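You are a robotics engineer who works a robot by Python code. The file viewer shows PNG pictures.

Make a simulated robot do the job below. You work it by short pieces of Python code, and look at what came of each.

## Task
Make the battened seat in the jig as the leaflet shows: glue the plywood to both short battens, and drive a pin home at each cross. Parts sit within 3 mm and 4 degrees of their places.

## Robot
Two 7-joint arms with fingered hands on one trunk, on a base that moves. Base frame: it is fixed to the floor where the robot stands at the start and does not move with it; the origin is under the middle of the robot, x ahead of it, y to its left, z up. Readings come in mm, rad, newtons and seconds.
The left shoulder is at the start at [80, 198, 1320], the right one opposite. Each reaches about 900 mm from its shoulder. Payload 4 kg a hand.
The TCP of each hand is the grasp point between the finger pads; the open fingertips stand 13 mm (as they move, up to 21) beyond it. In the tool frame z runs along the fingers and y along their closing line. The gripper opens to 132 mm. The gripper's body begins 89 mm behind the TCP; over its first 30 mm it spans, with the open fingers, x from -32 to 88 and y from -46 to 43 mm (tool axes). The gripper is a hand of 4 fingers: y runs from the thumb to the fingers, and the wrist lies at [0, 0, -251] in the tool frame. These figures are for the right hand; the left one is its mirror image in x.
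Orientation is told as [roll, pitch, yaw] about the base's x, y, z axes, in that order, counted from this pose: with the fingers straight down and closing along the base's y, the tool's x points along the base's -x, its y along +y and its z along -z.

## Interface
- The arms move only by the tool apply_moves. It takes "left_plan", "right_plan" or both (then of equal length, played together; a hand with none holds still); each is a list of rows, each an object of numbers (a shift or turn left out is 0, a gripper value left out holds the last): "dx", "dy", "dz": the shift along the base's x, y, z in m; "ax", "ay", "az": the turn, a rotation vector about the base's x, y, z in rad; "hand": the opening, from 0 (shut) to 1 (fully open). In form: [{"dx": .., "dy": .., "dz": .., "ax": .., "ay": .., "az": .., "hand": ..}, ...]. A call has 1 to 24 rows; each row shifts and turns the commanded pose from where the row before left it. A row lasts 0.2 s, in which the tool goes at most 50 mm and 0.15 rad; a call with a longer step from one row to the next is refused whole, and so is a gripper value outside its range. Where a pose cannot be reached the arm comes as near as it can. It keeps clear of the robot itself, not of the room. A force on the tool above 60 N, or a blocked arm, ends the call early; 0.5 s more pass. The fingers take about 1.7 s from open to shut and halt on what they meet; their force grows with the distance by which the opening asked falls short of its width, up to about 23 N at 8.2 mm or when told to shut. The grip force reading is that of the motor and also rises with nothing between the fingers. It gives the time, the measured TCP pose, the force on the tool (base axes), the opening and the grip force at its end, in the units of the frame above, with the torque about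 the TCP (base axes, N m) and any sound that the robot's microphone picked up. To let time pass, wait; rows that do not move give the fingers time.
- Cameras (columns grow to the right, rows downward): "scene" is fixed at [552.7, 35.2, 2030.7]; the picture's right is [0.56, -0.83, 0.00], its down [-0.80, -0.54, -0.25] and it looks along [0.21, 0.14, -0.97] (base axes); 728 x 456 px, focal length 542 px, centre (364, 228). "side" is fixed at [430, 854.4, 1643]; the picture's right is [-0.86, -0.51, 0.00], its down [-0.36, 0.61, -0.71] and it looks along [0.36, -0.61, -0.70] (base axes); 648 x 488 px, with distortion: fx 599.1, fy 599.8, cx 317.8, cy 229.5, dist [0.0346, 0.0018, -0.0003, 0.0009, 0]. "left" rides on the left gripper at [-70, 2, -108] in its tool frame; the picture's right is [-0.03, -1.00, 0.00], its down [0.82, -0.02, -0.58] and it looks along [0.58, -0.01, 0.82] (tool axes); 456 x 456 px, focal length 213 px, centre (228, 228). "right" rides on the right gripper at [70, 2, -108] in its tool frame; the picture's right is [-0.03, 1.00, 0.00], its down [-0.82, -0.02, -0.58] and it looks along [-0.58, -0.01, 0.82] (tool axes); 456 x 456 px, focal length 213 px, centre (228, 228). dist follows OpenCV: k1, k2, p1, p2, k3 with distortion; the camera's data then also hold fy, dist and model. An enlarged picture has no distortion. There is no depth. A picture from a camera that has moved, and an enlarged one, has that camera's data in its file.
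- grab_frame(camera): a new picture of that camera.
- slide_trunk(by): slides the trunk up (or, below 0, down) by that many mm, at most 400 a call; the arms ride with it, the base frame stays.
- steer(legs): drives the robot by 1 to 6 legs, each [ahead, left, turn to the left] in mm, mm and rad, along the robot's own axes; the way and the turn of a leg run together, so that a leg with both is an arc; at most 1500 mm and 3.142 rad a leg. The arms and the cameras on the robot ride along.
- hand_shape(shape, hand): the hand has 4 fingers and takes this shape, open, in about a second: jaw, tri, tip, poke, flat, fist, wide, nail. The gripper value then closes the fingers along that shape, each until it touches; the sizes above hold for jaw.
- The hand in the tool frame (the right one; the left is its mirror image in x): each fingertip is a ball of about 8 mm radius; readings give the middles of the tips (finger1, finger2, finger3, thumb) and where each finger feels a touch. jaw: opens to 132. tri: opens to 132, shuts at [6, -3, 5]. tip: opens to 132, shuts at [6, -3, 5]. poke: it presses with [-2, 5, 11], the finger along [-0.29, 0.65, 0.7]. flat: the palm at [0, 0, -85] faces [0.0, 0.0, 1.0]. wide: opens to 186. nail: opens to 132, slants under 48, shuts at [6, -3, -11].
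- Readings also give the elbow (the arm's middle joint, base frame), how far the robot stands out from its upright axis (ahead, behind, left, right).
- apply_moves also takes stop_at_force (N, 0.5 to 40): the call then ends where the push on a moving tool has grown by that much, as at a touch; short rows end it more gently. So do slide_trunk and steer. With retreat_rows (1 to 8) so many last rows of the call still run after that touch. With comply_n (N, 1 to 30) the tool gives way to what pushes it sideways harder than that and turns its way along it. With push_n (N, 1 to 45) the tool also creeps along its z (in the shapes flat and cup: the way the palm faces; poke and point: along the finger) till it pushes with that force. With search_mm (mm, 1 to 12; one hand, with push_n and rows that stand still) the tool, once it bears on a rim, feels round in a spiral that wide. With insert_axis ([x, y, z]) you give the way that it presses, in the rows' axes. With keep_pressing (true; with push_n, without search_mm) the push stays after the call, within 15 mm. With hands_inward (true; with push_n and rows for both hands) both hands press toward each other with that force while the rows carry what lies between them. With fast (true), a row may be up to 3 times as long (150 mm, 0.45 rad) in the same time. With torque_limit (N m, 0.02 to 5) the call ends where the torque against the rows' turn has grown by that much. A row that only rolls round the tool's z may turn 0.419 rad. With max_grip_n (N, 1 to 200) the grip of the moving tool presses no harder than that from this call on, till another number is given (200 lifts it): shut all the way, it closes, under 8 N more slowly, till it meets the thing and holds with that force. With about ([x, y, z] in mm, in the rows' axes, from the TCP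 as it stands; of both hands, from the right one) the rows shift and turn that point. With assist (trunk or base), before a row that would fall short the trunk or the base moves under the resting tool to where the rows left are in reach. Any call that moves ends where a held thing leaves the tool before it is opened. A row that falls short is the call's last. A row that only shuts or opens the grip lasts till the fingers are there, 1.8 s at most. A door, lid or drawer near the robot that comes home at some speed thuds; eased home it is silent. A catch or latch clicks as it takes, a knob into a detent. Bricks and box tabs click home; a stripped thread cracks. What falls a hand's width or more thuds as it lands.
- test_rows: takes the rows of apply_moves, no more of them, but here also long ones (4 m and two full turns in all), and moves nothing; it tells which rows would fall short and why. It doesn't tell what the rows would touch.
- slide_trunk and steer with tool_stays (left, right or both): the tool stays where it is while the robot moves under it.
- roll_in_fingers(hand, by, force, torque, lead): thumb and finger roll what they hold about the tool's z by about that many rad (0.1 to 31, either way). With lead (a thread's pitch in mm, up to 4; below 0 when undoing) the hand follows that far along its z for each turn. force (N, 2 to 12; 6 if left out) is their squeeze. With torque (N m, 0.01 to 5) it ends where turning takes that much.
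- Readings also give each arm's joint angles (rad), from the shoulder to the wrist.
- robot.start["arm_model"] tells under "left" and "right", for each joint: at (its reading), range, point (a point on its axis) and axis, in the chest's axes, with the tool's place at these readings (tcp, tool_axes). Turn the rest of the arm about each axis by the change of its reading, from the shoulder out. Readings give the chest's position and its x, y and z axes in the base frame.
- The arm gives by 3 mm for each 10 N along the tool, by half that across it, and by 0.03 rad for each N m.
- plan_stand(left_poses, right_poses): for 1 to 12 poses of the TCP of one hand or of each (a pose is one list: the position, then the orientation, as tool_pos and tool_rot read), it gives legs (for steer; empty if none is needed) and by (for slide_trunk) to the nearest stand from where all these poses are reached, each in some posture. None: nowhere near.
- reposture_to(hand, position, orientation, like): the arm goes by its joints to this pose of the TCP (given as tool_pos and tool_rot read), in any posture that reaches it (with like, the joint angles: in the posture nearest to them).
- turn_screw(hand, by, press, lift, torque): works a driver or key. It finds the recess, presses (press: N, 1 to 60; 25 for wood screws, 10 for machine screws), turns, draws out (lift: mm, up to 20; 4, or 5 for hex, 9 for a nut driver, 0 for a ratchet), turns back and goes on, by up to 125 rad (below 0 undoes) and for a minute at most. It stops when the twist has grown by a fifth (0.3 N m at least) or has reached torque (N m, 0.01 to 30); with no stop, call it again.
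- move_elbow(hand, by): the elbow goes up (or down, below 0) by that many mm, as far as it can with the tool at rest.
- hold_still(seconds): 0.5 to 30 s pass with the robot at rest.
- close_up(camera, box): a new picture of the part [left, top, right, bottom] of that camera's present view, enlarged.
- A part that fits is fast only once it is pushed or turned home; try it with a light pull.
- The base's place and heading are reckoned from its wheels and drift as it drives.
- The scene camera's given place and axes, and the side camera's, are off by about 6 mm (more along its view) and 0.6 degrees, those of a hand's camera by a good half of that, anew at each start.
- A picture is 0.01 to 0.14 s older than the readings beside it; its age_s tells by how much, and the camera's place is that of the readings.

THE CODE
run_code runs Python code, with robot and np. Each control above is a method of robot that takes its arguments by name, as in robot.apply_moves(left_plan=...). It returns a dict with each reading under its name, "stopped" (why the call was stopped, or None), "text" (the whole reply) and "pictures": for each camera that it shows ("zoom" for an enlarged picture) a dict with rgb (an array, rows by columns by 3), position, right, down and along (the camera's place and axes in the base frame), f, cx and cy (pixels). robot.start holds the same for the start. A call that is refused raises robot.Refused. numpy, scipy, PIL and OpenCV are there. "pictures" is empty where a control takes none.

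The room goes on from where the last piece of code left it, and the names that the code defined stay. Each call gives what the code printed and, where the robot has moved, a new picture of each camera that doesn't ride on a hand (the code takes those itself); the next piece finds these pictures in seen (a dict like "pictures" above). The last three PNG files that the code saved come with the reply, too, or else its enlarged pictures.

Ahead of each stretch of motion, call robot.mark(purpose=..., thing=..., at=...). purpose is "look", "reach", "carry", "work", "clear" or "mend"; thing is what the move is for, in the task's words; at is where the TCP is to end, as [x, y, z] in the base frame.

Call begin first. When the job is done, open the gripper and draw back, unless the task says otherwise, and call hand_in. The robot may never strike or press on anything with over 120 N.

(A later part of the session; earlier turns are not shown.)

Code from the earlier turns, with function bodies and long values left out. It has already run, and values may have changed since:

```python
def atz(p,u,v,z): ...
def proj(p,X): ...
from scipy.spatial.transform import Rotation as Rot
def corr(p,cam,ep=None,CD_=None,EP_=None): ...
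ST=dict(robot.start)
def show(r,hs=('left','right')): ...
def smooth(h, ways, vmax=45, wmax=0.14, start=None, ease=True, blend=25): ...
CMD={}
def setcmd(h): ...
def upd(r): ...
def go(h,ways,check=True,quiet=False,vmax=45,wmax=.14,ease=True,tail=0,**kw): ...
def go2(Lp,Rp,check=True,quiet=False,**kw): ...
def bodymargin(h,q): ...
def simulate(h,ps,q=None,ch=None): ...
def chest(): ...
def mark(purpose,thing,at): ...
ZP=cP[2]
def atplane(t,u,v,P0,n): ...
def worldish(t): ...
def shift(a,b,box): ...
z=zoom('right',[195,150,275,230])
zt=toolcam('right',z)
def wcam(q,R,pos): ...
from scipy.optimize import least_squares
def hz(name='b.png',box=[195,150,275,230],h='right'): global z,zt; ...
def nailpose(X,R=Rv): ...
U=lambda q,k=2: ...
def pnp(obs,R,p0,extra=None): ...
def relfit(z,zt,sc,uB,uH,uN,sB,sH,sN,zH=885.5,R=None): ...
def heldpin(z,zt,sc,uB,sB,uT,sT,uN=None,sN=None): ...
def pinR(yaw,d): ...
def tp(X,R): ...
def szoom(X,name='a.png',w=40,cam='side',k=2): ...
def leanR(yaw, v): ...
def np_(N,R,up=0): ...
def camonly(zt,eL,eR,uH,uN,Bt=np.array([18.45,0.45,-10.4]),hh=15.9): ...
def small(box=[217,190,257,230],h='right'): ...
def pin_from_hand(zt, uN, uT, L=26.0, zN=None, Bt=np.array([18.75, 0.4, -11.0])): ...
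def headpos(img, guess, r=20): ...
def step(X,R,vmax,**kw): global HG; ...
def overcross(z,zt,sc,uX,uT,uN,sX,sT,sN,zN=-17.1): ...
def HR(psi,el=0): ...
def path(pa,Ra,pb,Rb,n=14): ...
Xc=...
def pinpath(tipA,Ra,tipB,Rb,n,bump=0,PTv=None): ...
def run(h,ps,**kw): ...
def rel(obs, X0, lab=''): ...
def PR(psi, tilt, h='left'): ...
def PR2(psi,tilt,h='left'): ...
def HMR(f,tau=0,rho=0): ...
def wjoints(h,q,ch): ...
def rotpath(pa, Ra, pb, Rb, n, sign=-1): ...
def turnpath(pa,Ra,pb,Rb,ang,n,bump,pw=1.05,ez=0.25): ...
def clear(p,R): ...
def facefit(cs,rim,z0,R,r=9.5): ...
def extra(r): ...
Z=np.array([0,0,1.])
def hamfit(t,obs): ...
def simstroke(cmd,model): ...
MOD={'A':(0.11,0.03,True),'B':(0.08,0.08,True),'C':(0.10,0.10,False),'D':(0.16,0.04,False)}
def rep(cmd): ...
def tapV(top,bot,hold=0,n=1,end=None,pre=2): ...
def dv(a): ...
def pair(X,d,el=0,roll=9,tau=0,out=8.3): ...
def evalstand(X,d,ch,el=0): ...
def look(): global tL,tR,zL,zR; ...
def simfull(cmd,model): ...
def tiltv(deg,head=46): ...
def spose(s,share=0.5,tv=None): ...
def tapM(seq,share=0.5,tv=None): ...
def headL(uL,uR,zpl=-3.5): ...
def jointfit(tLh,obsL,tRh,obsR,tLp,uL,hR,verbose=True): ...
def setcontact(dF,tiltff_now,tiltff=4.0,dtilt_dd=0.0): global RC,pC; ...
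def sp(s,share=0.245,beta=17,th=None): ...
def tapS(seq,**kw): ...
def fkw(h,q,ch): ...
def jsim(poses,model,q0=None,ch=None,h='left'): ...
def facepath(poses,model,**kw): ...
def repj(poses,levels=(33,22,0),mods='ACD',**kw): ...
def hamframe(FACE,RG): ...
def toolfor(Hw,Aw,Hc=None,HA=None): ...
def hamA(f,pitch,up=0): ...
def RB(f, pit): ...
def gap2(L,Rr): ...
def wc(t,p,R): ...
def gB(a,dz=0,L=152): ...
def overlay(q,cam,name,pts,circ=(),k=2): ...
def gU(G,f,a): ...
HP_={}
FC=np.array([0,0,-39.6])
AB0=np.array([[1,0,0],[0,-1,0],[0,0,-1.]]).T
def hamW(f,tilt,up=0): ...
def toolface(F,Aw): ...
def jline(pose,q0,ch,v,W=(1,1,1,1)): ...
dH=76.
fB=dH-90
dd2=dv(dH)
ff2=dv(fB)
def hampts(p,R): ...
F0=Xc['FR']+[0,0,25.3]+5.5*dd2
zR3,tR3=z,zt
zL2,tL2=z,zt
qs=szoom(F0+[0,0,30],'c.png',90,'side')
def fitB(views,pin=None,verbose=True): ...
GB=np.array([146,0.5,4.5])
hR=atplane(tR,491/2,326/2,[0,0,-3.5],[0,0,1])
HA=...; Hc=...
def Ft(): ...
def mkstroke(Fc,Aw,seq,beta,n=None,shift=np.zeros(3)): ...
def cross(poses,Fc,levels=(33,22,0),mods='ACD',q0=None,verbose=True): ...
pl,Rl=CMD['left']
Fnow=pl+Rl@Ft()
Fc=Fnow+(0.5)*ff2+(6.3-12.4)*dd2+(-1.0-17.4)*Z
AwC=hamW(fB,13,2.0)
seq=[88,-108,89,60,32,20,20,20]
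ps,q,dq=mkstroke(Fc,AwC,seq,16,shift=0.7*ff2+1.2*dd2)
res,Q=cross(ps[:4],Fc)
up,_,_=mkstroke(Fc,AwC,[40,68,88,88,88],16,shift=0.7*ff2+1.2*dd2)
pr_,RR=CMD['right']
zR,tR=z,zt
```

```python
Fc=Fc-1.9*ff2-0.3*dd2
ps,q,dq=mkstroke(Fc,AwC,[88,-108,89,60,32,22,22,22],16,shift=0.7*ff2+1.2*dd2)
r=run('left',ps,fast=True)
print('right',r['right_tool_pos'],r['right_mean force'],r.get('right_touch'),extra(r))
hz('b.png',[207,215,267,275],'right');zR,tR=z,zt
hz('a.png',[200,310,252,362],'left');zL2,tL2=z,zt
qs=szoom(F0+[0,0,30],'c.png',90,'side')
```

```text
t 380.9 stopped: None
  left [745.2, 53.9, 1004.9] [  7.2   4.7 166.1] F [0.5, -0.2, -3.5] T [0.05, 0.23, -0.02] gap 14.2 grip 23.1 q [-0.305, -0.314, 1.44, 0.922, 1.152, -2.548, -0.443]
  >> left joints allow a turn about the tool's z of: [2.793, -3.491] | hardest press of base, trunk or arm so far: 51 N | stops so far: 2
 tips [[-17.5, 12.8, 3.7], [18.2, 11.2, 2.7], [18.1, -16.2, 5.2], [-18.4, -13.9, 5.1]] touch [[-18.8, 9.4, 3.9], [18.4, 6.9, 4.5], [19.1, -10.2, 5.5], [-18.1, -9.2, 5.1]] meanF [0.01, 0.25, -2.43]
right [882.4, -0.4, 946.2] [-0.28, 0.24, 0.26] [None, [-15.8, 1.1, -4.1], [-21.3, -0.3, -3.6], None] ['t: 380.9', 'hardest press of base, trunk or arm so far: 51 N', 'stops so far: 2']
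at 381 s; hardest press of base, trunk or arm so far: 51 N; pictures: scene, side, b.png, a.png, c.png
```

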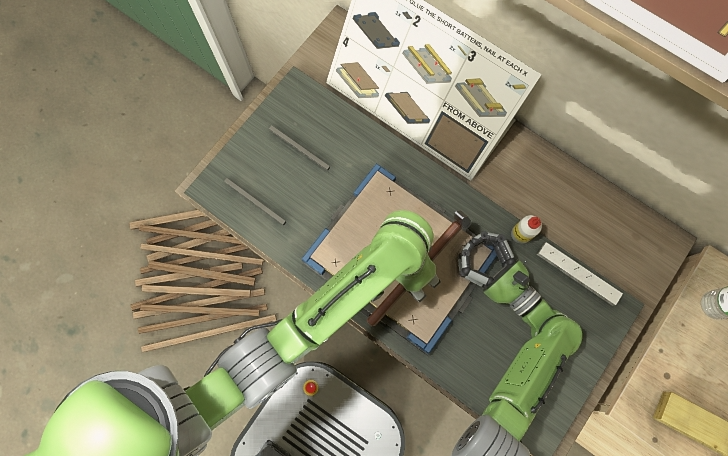

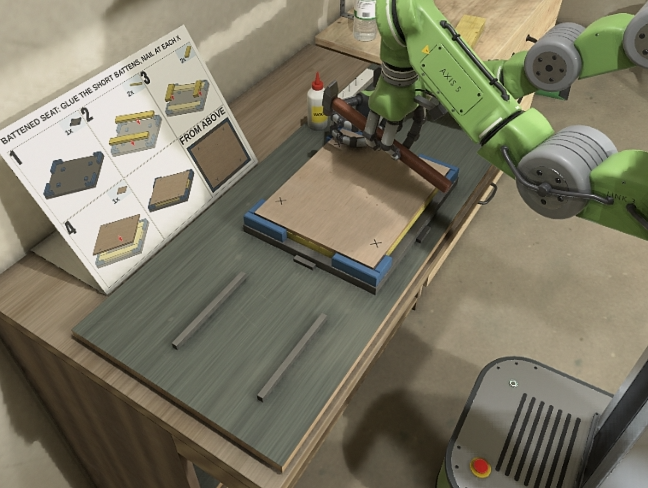

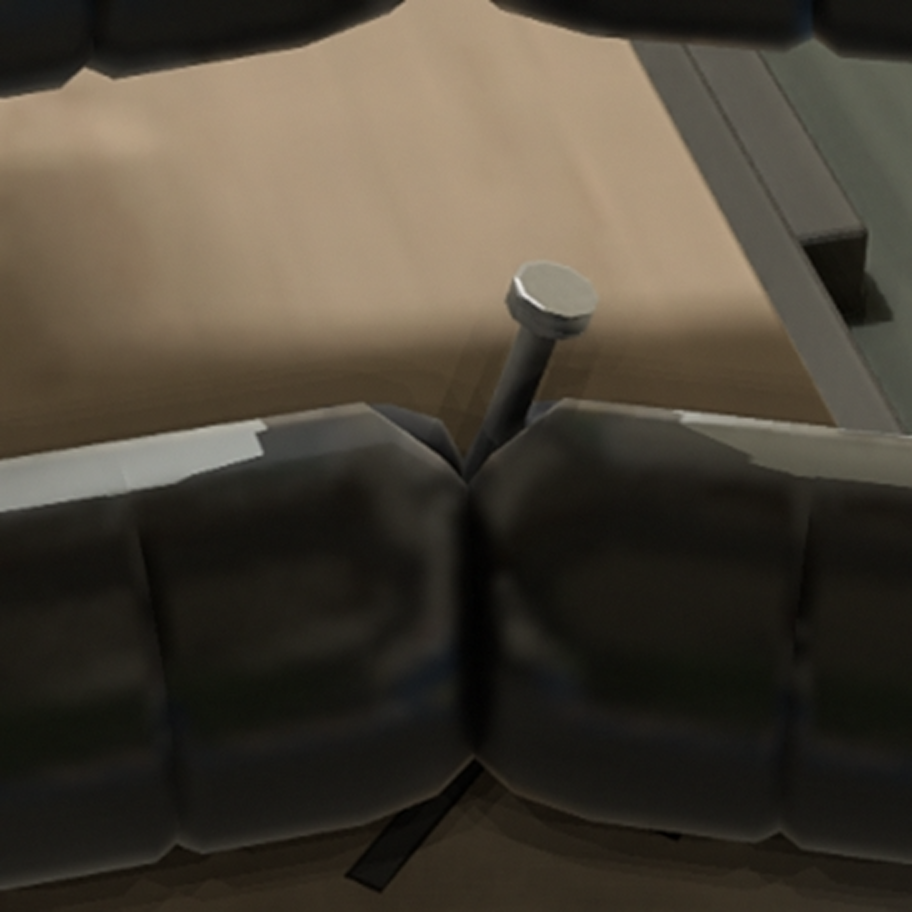

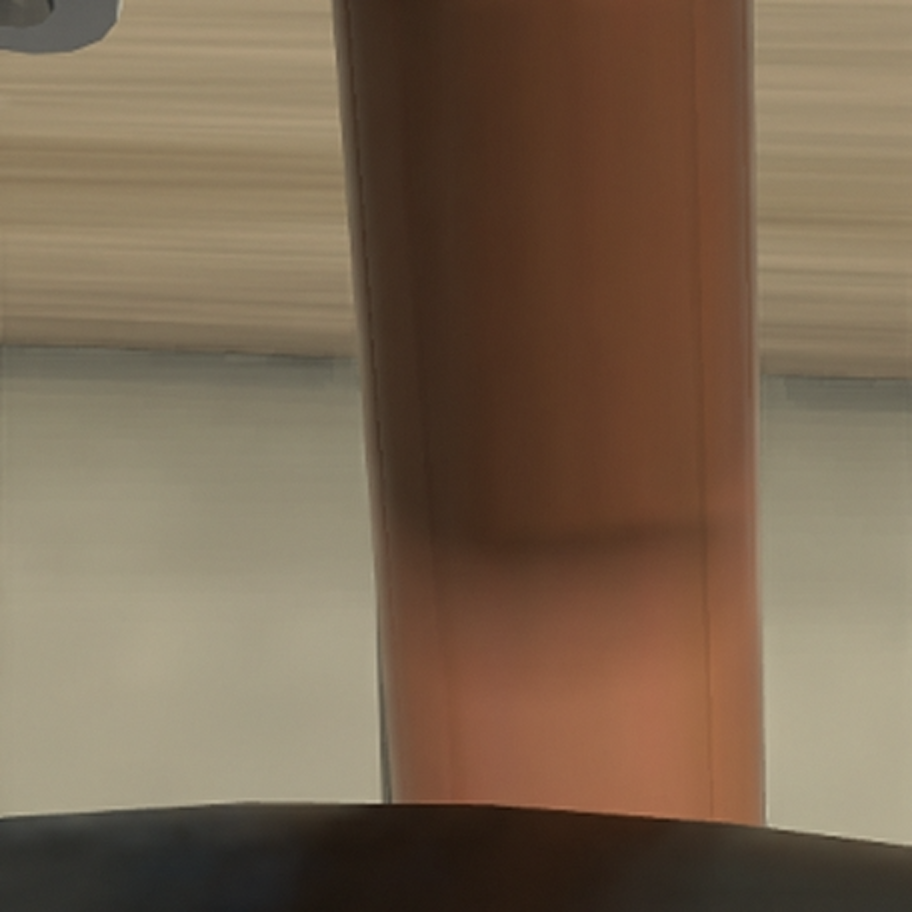

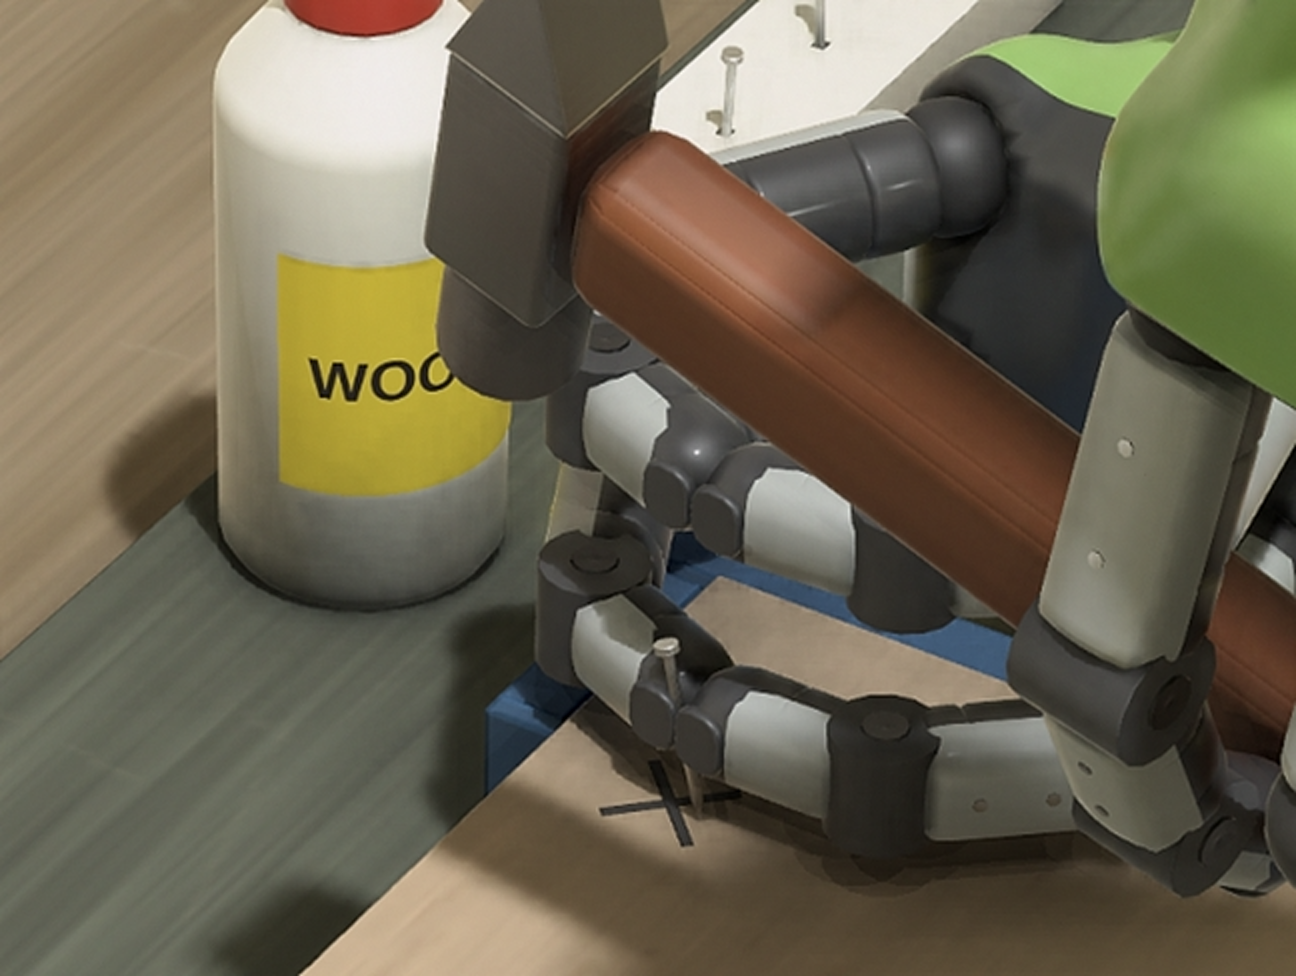

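```python
Hg=CMD['left'][0]+CMD['left'][1]@np.array([150,0,-15])
qs=szoom(Hg,'b.png',90,'side');qc=szoom(Hg+[0,0,15],'c.png',60,'scene')
sc0=corr(robot.grab_frame(camera='scene')['pictures']['scene'],'scene')
for nm,uv in dict(r1a=(272,128),r1b=(328,168),r2a=(226,179),r2b=(285,222)).items(): print(nm,atz(sc0,*uv,880).round(0))
```

```text
r1a [873. 510. 880.]
r1b [865. 347. 880.]
r2a [714. 521. 880.]
r2b [709. 352. 880.]
at 381 s; hardest press of base, trunk or arm so far: 51 N; pictures: b.png, c.png
```

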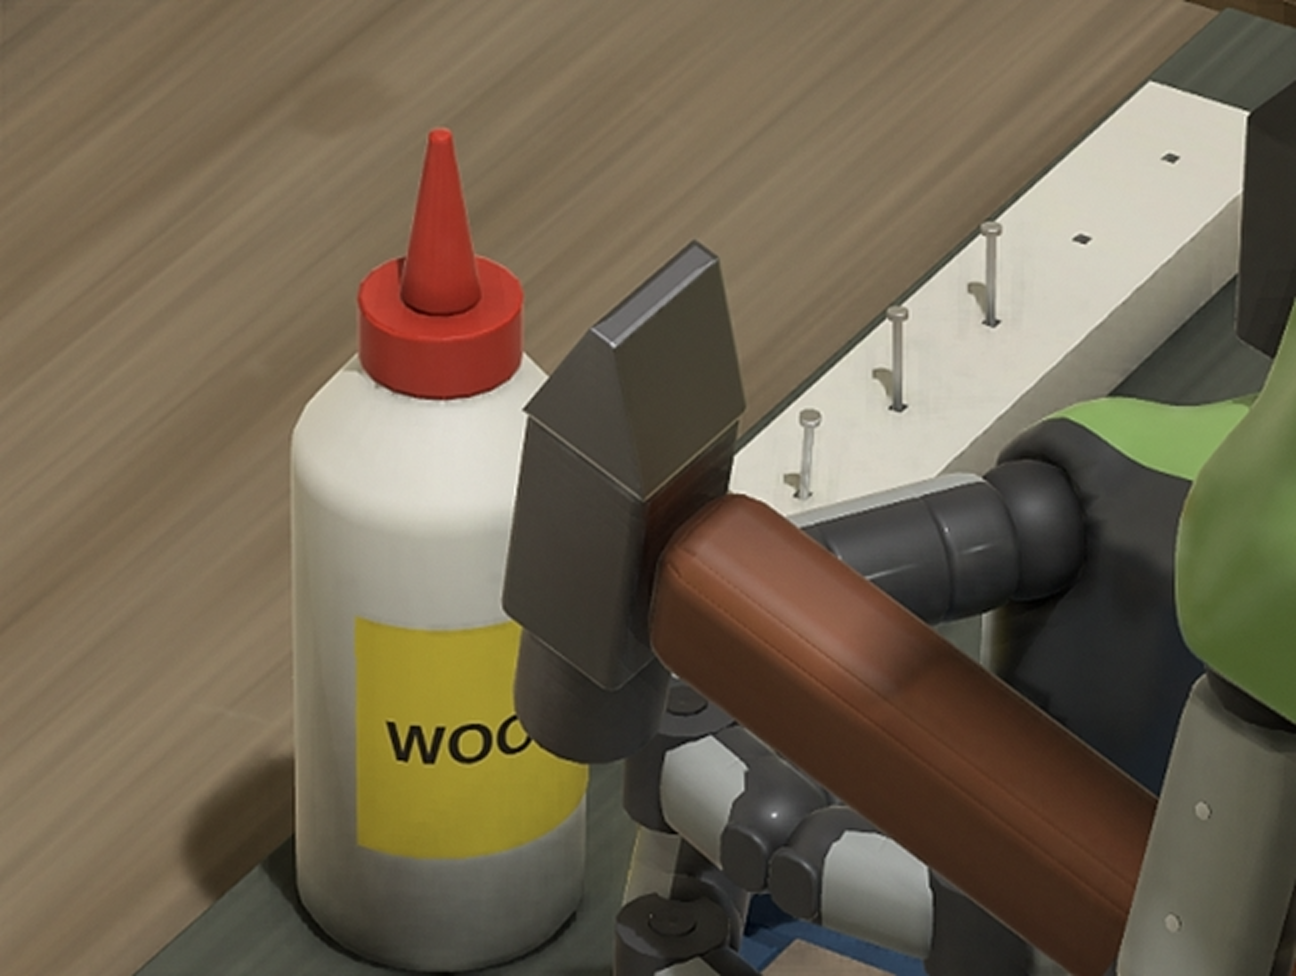

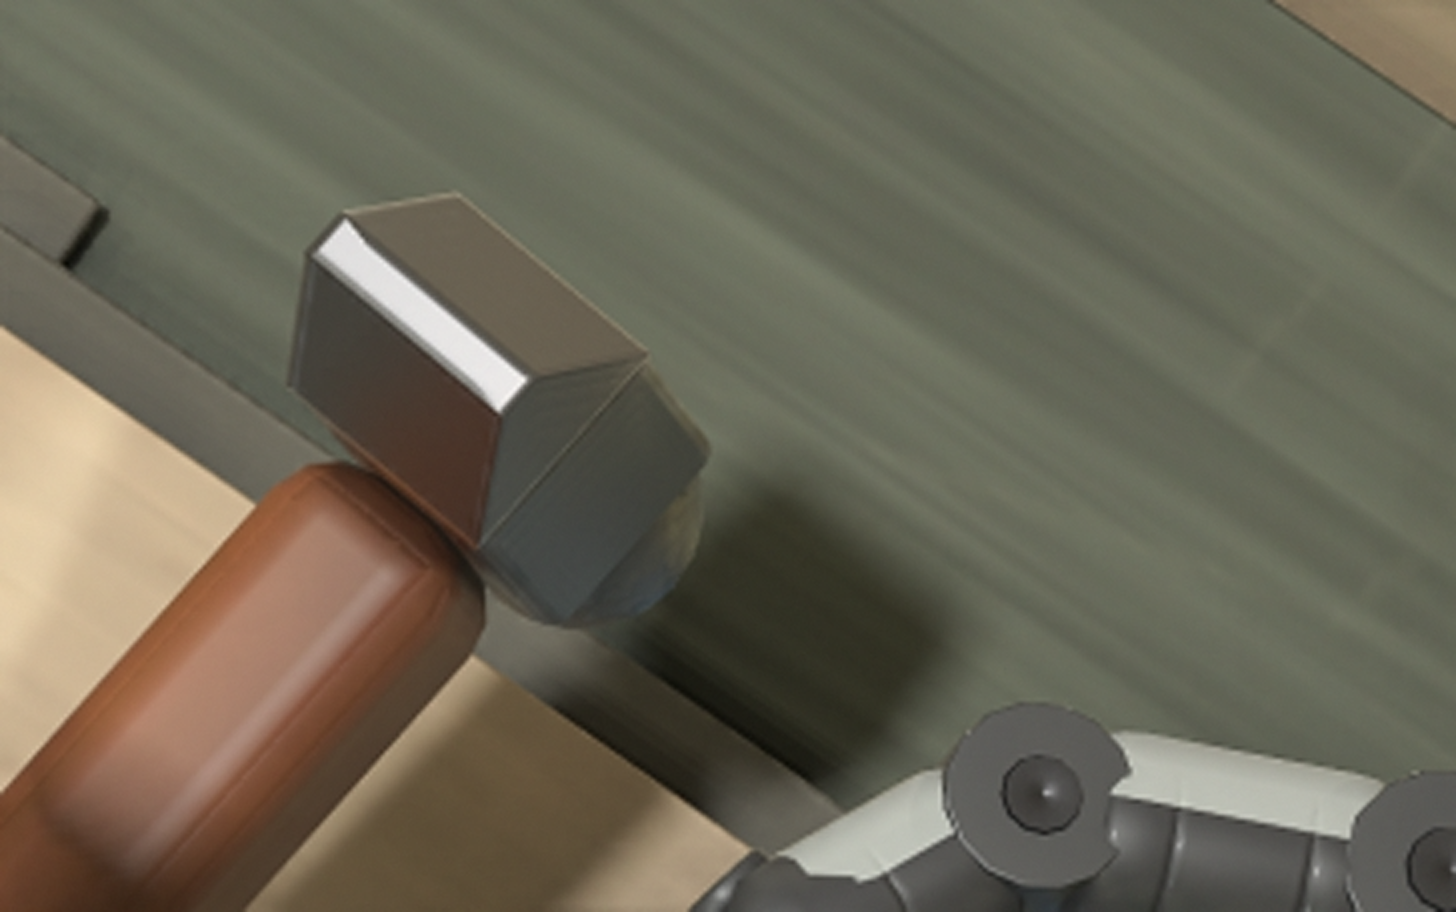

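```python
Hc0,HA0=Hc.copy(),HA.copy()
Hc,HA,offL,_=fitB([('side',qs,dict(tol=(591,329),thl=(615,347),tor=(696,240),thr=(718,256),bol=(523,411),bhl=(642,498),bhr=(745,409))),
 ('scene',qc,dict(tol=(344,212),thl=(309,256),tor=(534,379),thr=(499,417),bol=(457,194),bor=(648,355),bhr=(479,547),bhl=(288,386)))])
print('face moved in the grip',((Hc+HA@FC)-(Hc0+HA0@FC)).round(1))
for m in 'ABCD': print(m,simstroke([88,-108,89,60],MOD[m]))
```

```text
rot [-3.2 11.8 -3.5] head [144.4 -10.1 -25. ] offL [-0.8  3.4 -1.4] offR [0. 0. 0.] res 2.9
face [ 891.1   23.  1001.3] face-head (ff,dd,z) None lean ff,dd [-17.    9.9]
face moved in the grip [ 11.9 -11.  -40.4]
A (np.float64(-38.47779651268183), np.float64(0.7665510804708456))
B (np.float64(-33.64121052336173), np.float64(0.6699934826242051))
C (np.float64(-23.0626079647495), np.float64(0.5626176614915379))
D (np.float64(-20.23502892100445), np.float64(0.6156702724134947))
at 381 s; hardest press of base, trunk or arm so far: 51 N; pictures: none, as the robot has not moved
```

```python
ZM=870.5
AwS=hamW(0,0,-6.4);FS=np.array([930,312,ZM+1.1])
ways=[toolface(np.array([900,70,1020.]),hamW(-8,5,-12))+(None,),toolface(np.array([925,270,975.]),hamW(0,0,-7))+(None,),toolface(FS+[0,0,50],AwS)+(None,),toolface(FS+[0,0,10]-offL,AwS)+(None,20)]
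ps=smooth('left',ways);print(len(ps),[round((p+R@(Hc-267*HA[:,0]))[2]-10) for p,R,_ in ps],[round((p+R@(Hc-267*HA[:,0]))[1]) for p,R,_ in ps])
Q,E,M=simulate('left',ps);print(Q[-1].round(2),E.max().round(1),M.min().round())
mark('carry','hammer',ways[-1][0])
r=go('left',ways,tail=2)
Hg=CMD['left'][0]+CMD['left'][1]@Hc
qs=szoom(Hg-[90,0,20],'b.png',230,'side');qc=szoom(Hg+[0,0,15],'c.png',60,'scene')
```

```text
10 [971, 990, 987, 982, 977, 966, 936, 911, 892, 883] [83, 120, 158, 197, 235, 271, 299, 311, 309, 309]
[ 0.18  0.07  0.85  0.95  0.93 -2.53 -0.84] 0.0 64.0
t 383.5 stopped: None
  left [783.1, 311.5, 912.2] [ -3.   -5.4 176.9] F [0.0, -0.7, -2.6] T [-0.02, 0.31, -0.01] gap 14.1 grip 23.2 q [0.187, -0.031, 1.122, 0.686, 0.799, -2.351, -0.963]
  >> left joints allow a turn about the tool's z of: [2.443, -4.189] | hardest press of base, trunk or arm so far: 51 N | stops so far: 2
  cmd [780.  308.  910.8] read-cmd [-0.1  0.1  1.4] cam-cmd [ 2.2  0.2 -0.8] [-0.21 -0.02  0.21] meanF [0.12, 0.21, -2.93]
at 384 s; hardest press of base, trunk or arm so far: 51 N; pictures: scene, side, b.png, c.png
```

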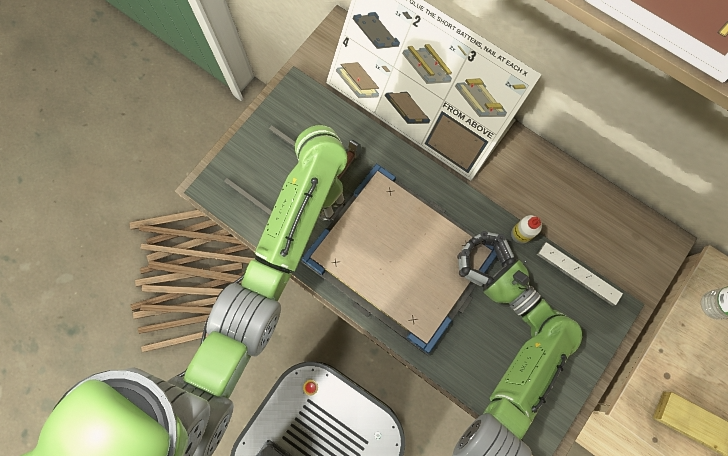

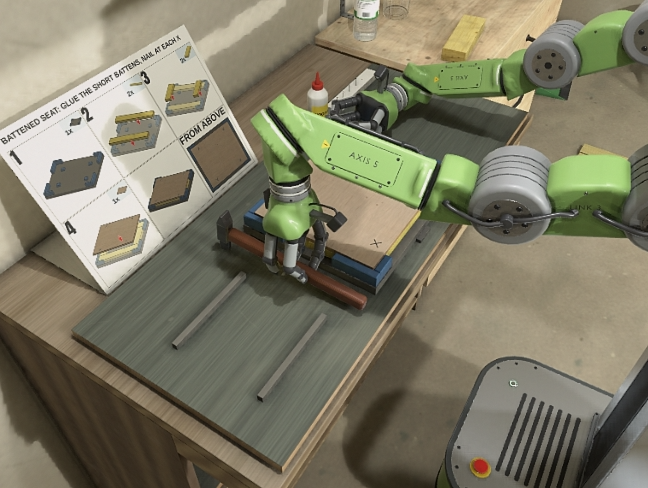

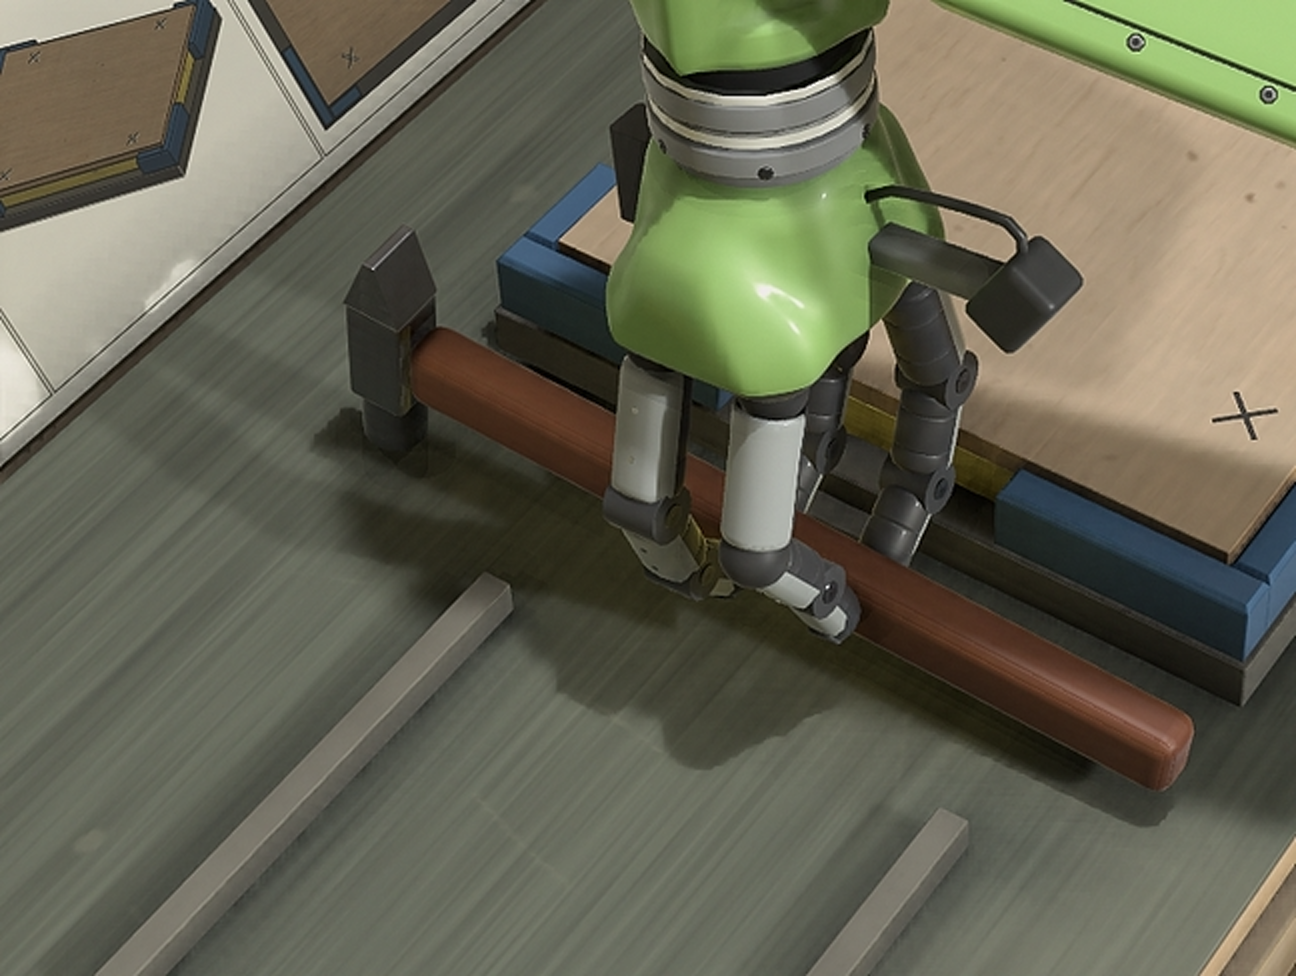

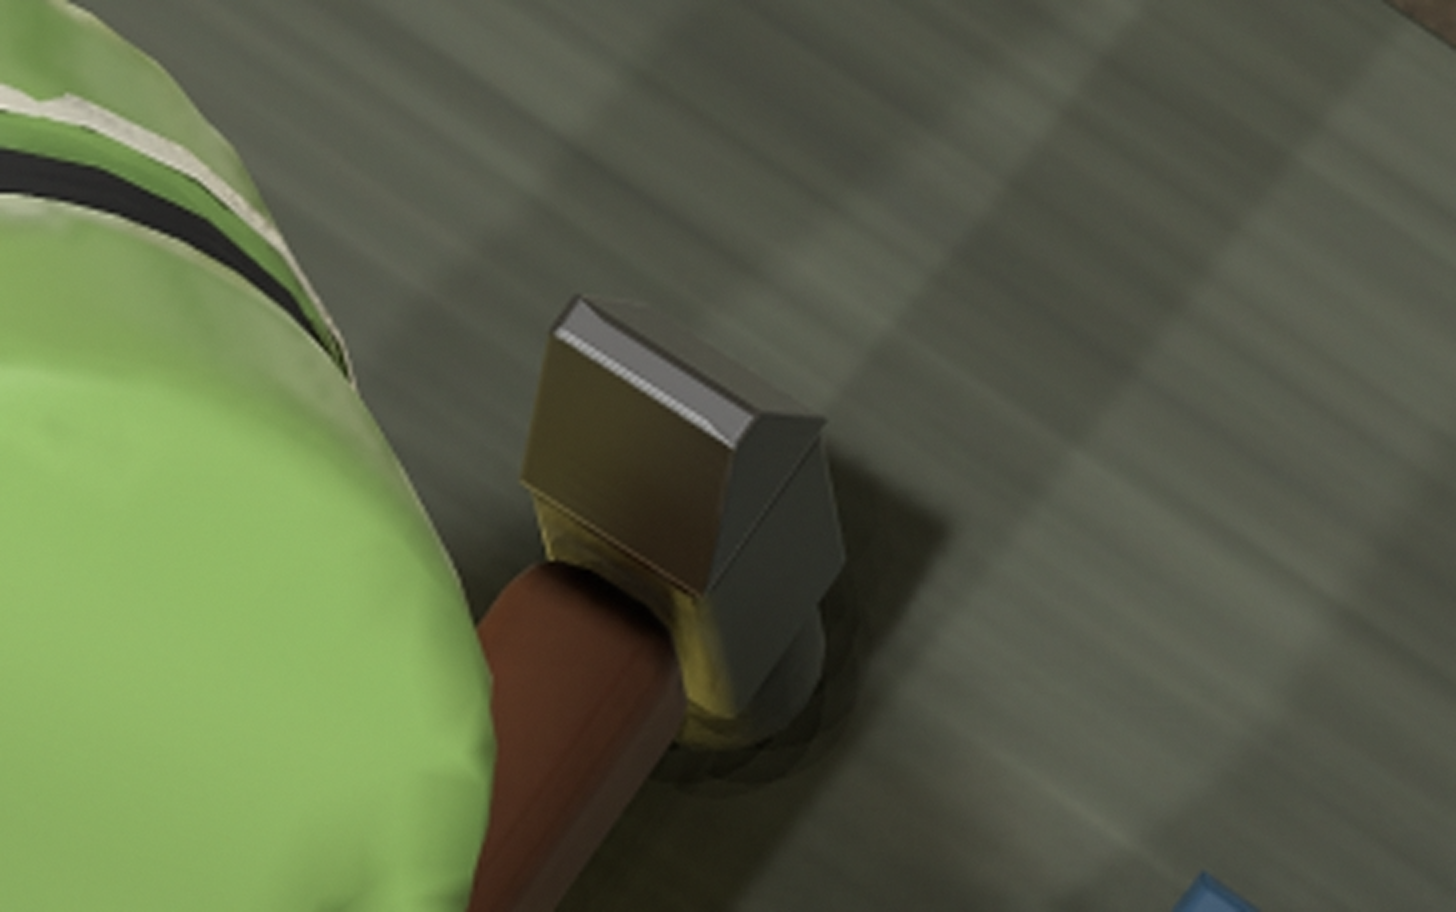

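```python
_=fitB([('side',qs,dict(tol=(362,264),thl=(374,270),tor=(406,226),thr=(415,232),bol=(343,302),bhl=(396,332),bhr=(437,293))),
 ('scene',qc,dict(tol=(578,294),thl=(552,328),tor=(761,413),thr=(735,451),bor=(826,420),bhr=(702,600),bhl=(521,483)))])
A=CMD['left'][1]@_[1];print('axes',A.round(3),'lean toward +y',np.degrees(A[1,2]).round(1),'pitch',np.degrees(A[2,0]).round(1))
```

```text
rot [-3.3 10.8 -3.4] head [144.3  -9.8 -23.1] offL [-1.7  3.5  0.8] offR [0. 0. 0.] res 2.1
face [928.2 311.8 881.8] face-head (ff,dd,z) None lean ff,dd [-5.3 -1.2]
axes [[ 0.996  0.002 -0.094]
 [-0.001  1.     0.002]
 [ 0.094 -0.002  0.996]] lean toward +y 0.1 pitch 5.4
at 384 s; hardest press of base, trunk or arm so far: 51 N; pictures: none, as the robot has not moved
```

```python
Hc,HA=_[0],_[1];offL=_[2]
tg=toolface(FS-offL+[0,0,-2.0],hamW(0,0,-6.4));pl,Rl=CMD['left']
mark('carry','hammer',tg[0])
ps=[w[:2] for w in smooth('left',[tg],vmax=4)]+[tg]
r=run('left',ps,stop_at_force=4);print(r['left_torque'])
mark('clear','hammer',tg[0])
r=robot.apply_moves(left_plan=[{'hand':0.26}]);upd(r);show(r,('left',))
qs=szoom(Hg-[90,0,20],'b.png',230,'side')
```

```text
t 385.2 stopped: stopped in row 6 (left hand): the force on the tool changed by as much as was asked; the commanded pose now lies on the row's line, as far along as the tool got
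  left [783.7, 311.6, 900.0] [ -3.   -4.9 176.8] F [0.6, 0.2, -2.0] T [-0.03, 0.32, -0.03] gap 13.8 grip 23.2 q [0.185, -0.028, 1.086, 0.702, 0.766, -2.304, -0.993]
  >> left joints allow a turn about the tool's z of: [2.269, -4.189] | hardest press of base, trunk or arm so far: 51 N | stops so far: 2 | stopped in row 6 (left hand): the force on the tool changed by as much as was asked; the commanded pose now lies on the row's line, as far along as the tool got
 tips [[-17.6, 12.7, 3.6], [18.2, 11.2, 2.7], [18.1, -16.2, 5.2], [-18.4, -13.9, 5.1]] touch [[-19.1, 9.2, 3.3], [17.9, 7.7, 3.6], [18.1, -11.2, 4.6], [-18.9, -9.3, 5.0]] meanF None
[-0.03, 0.32, -0.03]
t 386.3 stopped: None
  left [783.6, 311.8, 899.6] [ -3.2  -4.9 176.9] F [0.4, -0.7, -0.4] T [0.0, -0.03, 0.01] gap 35.7 grip 0.1 q [0.187, -0.024, 1.082, 0.7, 0.766, -2.302, -0.995]
  >> left joints allow a turn about the tool's z of: [2.269, -4.189] | hardest press of base, trunk or arm so far: 51 N | stops so far: 2
at 386 s; hardest press of base, trunk or arm so far: 51 N; pictures: scene, side, b.png
```

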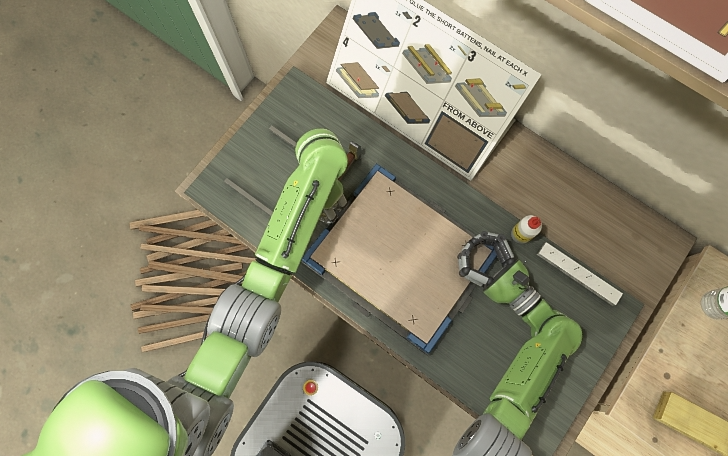

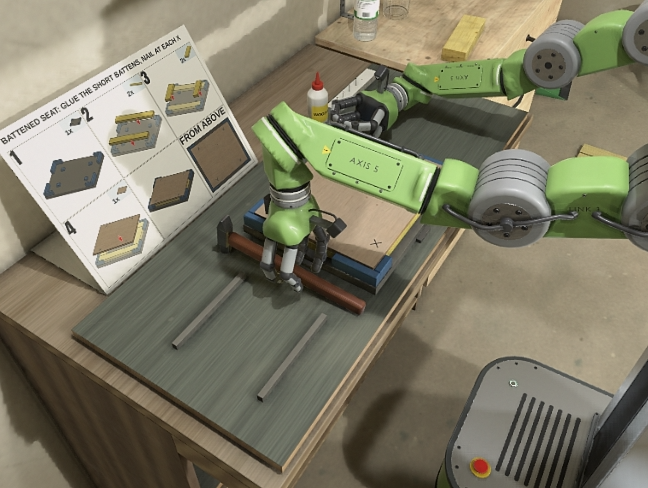

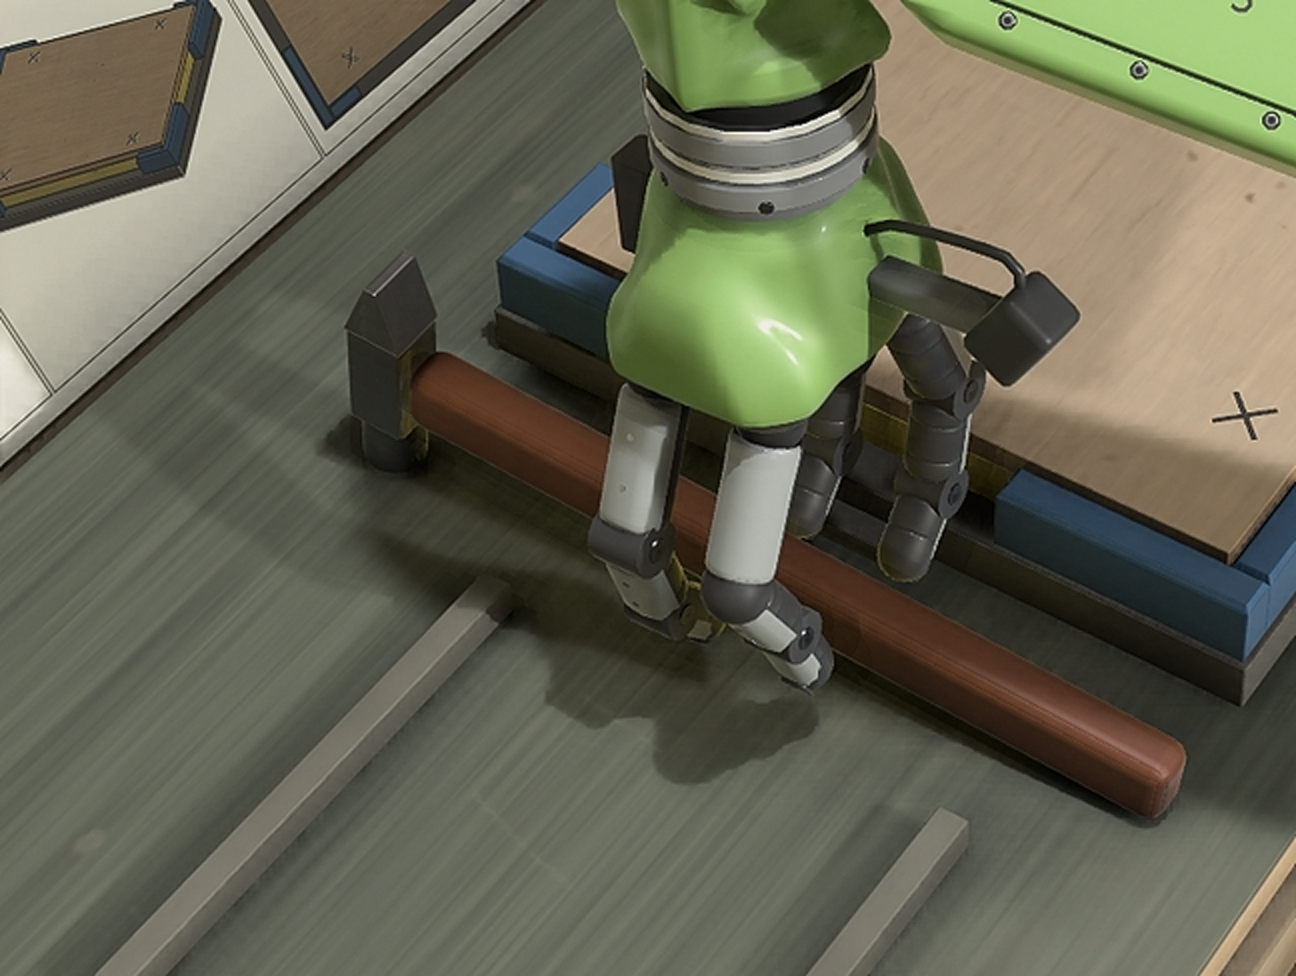

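```python
setcmd('left');pl,Rl=CMD['left'];PSTAND=(pl.copy(),Rl.copy());HcS,HAS=Hc.copy(),HA.copy()
pr_,RR=CMD['right']
RP=PR2(dH,1.0);print(RP.round(2))
mark('clear','hammer',pl+[0,0,90])
mid=Rot.from_matrix([Rl,RP]).mean().as_matrix()
Lp=[w[:2] for w in smooth('left',[(pl+[0,0,45],Rl,None,25),(np.array([830,230,1000.]),mid)])]
a=pr_-[0,0,0.5]
Rp=[(a-k*ff2,RR) for k in (0,1.5,3,4.5,5.8,6.3,6.3,6.3)]
r=go2(Lp,Rp)
r=robot.hand_shape(shape='nail',hand='left');upd(r)
hz('b.png',[207,215,267,275],'right');zR,tR=z,zt
qs=szoom(Xc['FR']+[0,0,18],'c.png',40,'side')
```

```text
[[ 0.24  0.97 -0.  ]
 [ 0.97 -0.24 -0.02]
 [-0.02 -0.   -1.  ]]
t 388.8 stopped: None
  left [831.2, 234.0, 1000.6] [  -2.3   -2.4 -143.7] F [0.2, 0.4, 0.0] T [0.02, 0.01, -0.03] gap 35.5 grip 0.1 q [0.042, 0.152, 1.374, 0.3, 0.901, -2.402, -0.075]
  right [876.1, 2.0, 945.3] [131.5  89.4  27.2] F [-0.8, 0.4, 1.4] T [0.0, -0.02, -0.01] gap 0.0 grip 4.9 q [0.122, 0.356, 0.4, 0.429, 2.164, -1.747, 0.14]
  >> left joints allow a turn about the tool's z of: [3.316, -3.142] | right joints allow a turn about the tool's z of: [2.967, -3.142] | hardest press of base, trunk or arm so far: 51 N | stops so far: 2
   left read-cmd [-1.8  0.7  0.6] meanF None touch None
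   right read-cmd [ 1.1 -1.2  0.1] meanF None touch [None, [-17.0, 0.8, -3.5], [-19.7, 0.1, -4.5], None]
at 390 s; hardest press of base, trunk or arm so far: 51 N; pictures: scene, side, b.png, c.png
```

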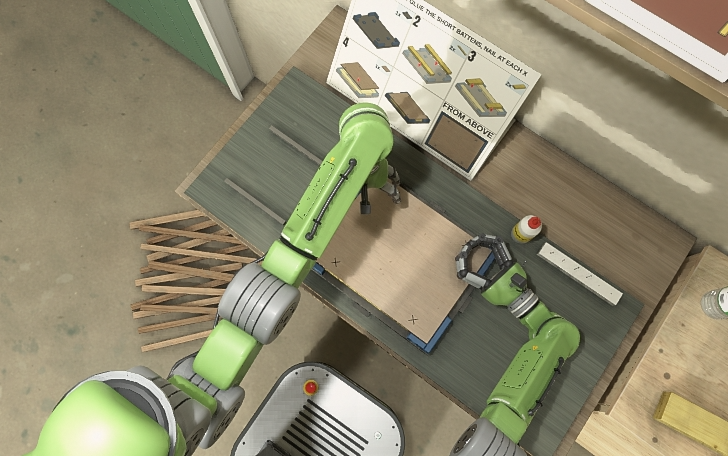

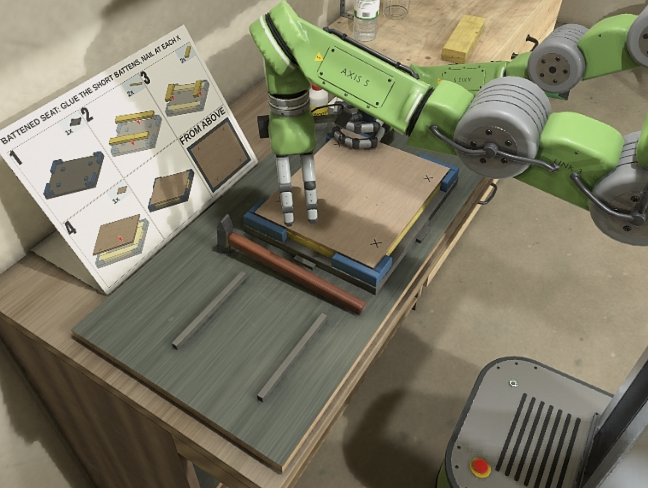

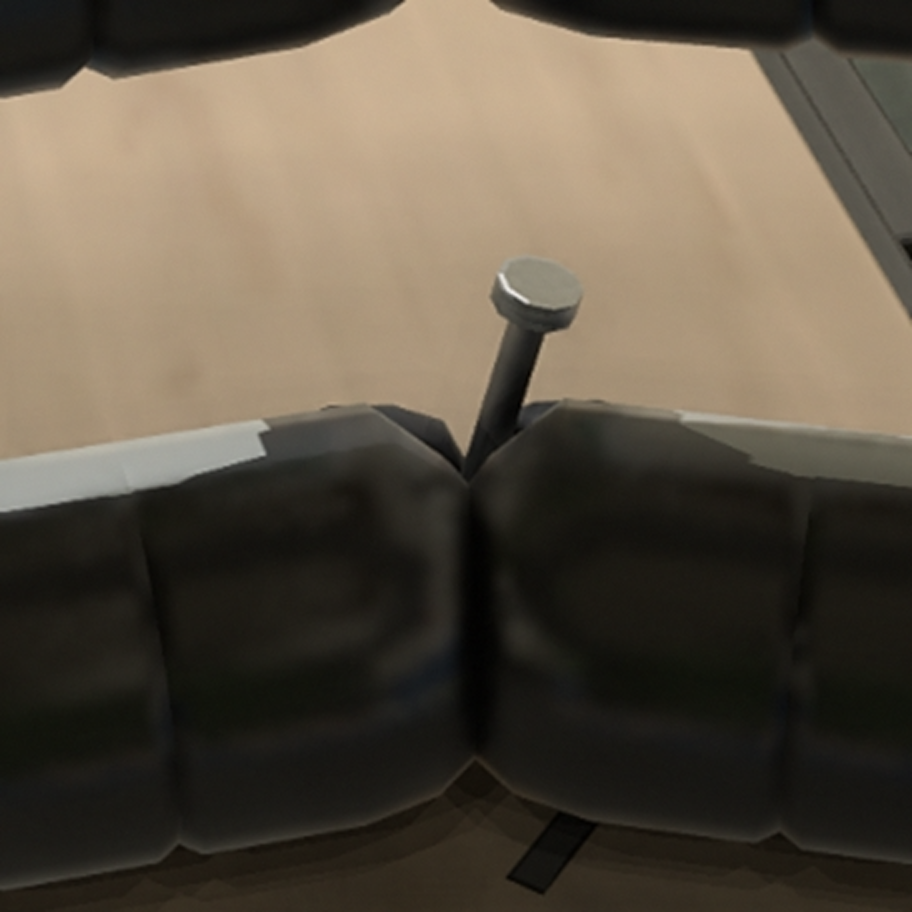

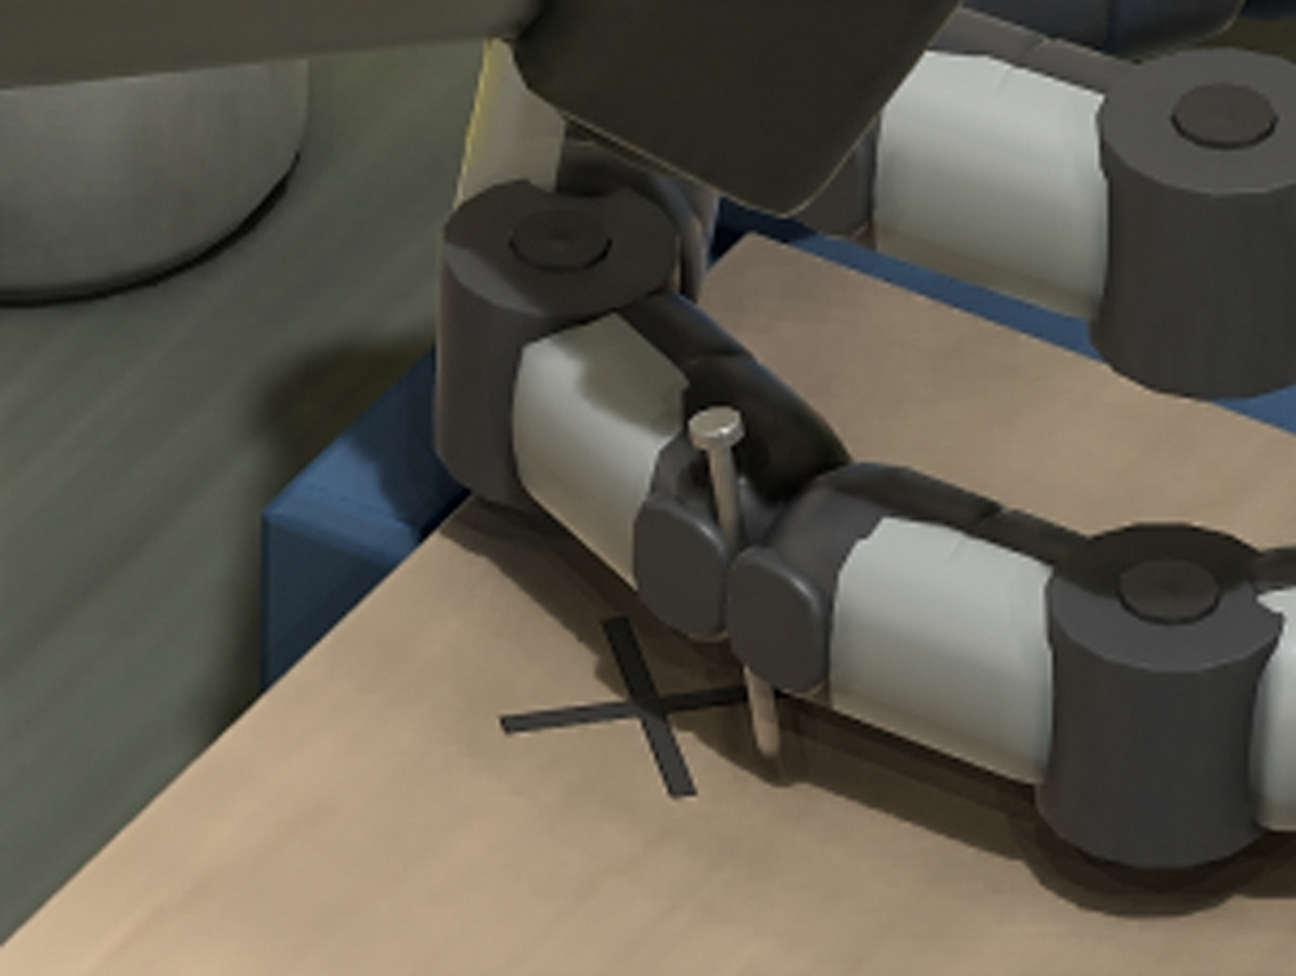

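```python
pr_,RR=CMD['right']
mark('mend','pin',pr_-5.3*ff2)
a=pr_-[0,0,2.6]
r=run('right',[(a,RR),(a,RR)]+[(a-k*ff2,RR) for k in (1.5,3,4.3,5.3,5.3,5.3,5.3)])
hz('b.png',[207,215,267,275],'right');zR,tR=z,zt
qs=szoom(Xc['FR']+[0,0,18],'c.png',40,'side')
```

```text
t 391.7 stopped: None
  right [870.6, 3.0, 944.7] [126.8  89.3  22.6] F [1.0, -0.2, 4.3] T [-0.05, -0.03, 0.01] gap 0.0 grip 4.7 q [0.12, 0.325, 0.419, 0.449, 2.164, -1.745, 0.143]
  >> right joints allow a turn about the tool's z of: [2.967, -3.142] | hardest press of base, trunk or arm so far: 51 N | stops so far: 2
 tips [[18.0, 5.2, -10.3], [-18.3, 6.2, -10.5], [-18.5, -5.7, -11.0], [18.5, -6.2, -11.0]] touch [None, [-21.2, 1.1, -5.9], [-17.1, -0.1, -5.2], None] meanF [0.48, -0.61, 4.65]
at 392 s; hardest press of base, trunk or arm so far: 51 N; pictures: scene, side, b.png, c.png
```

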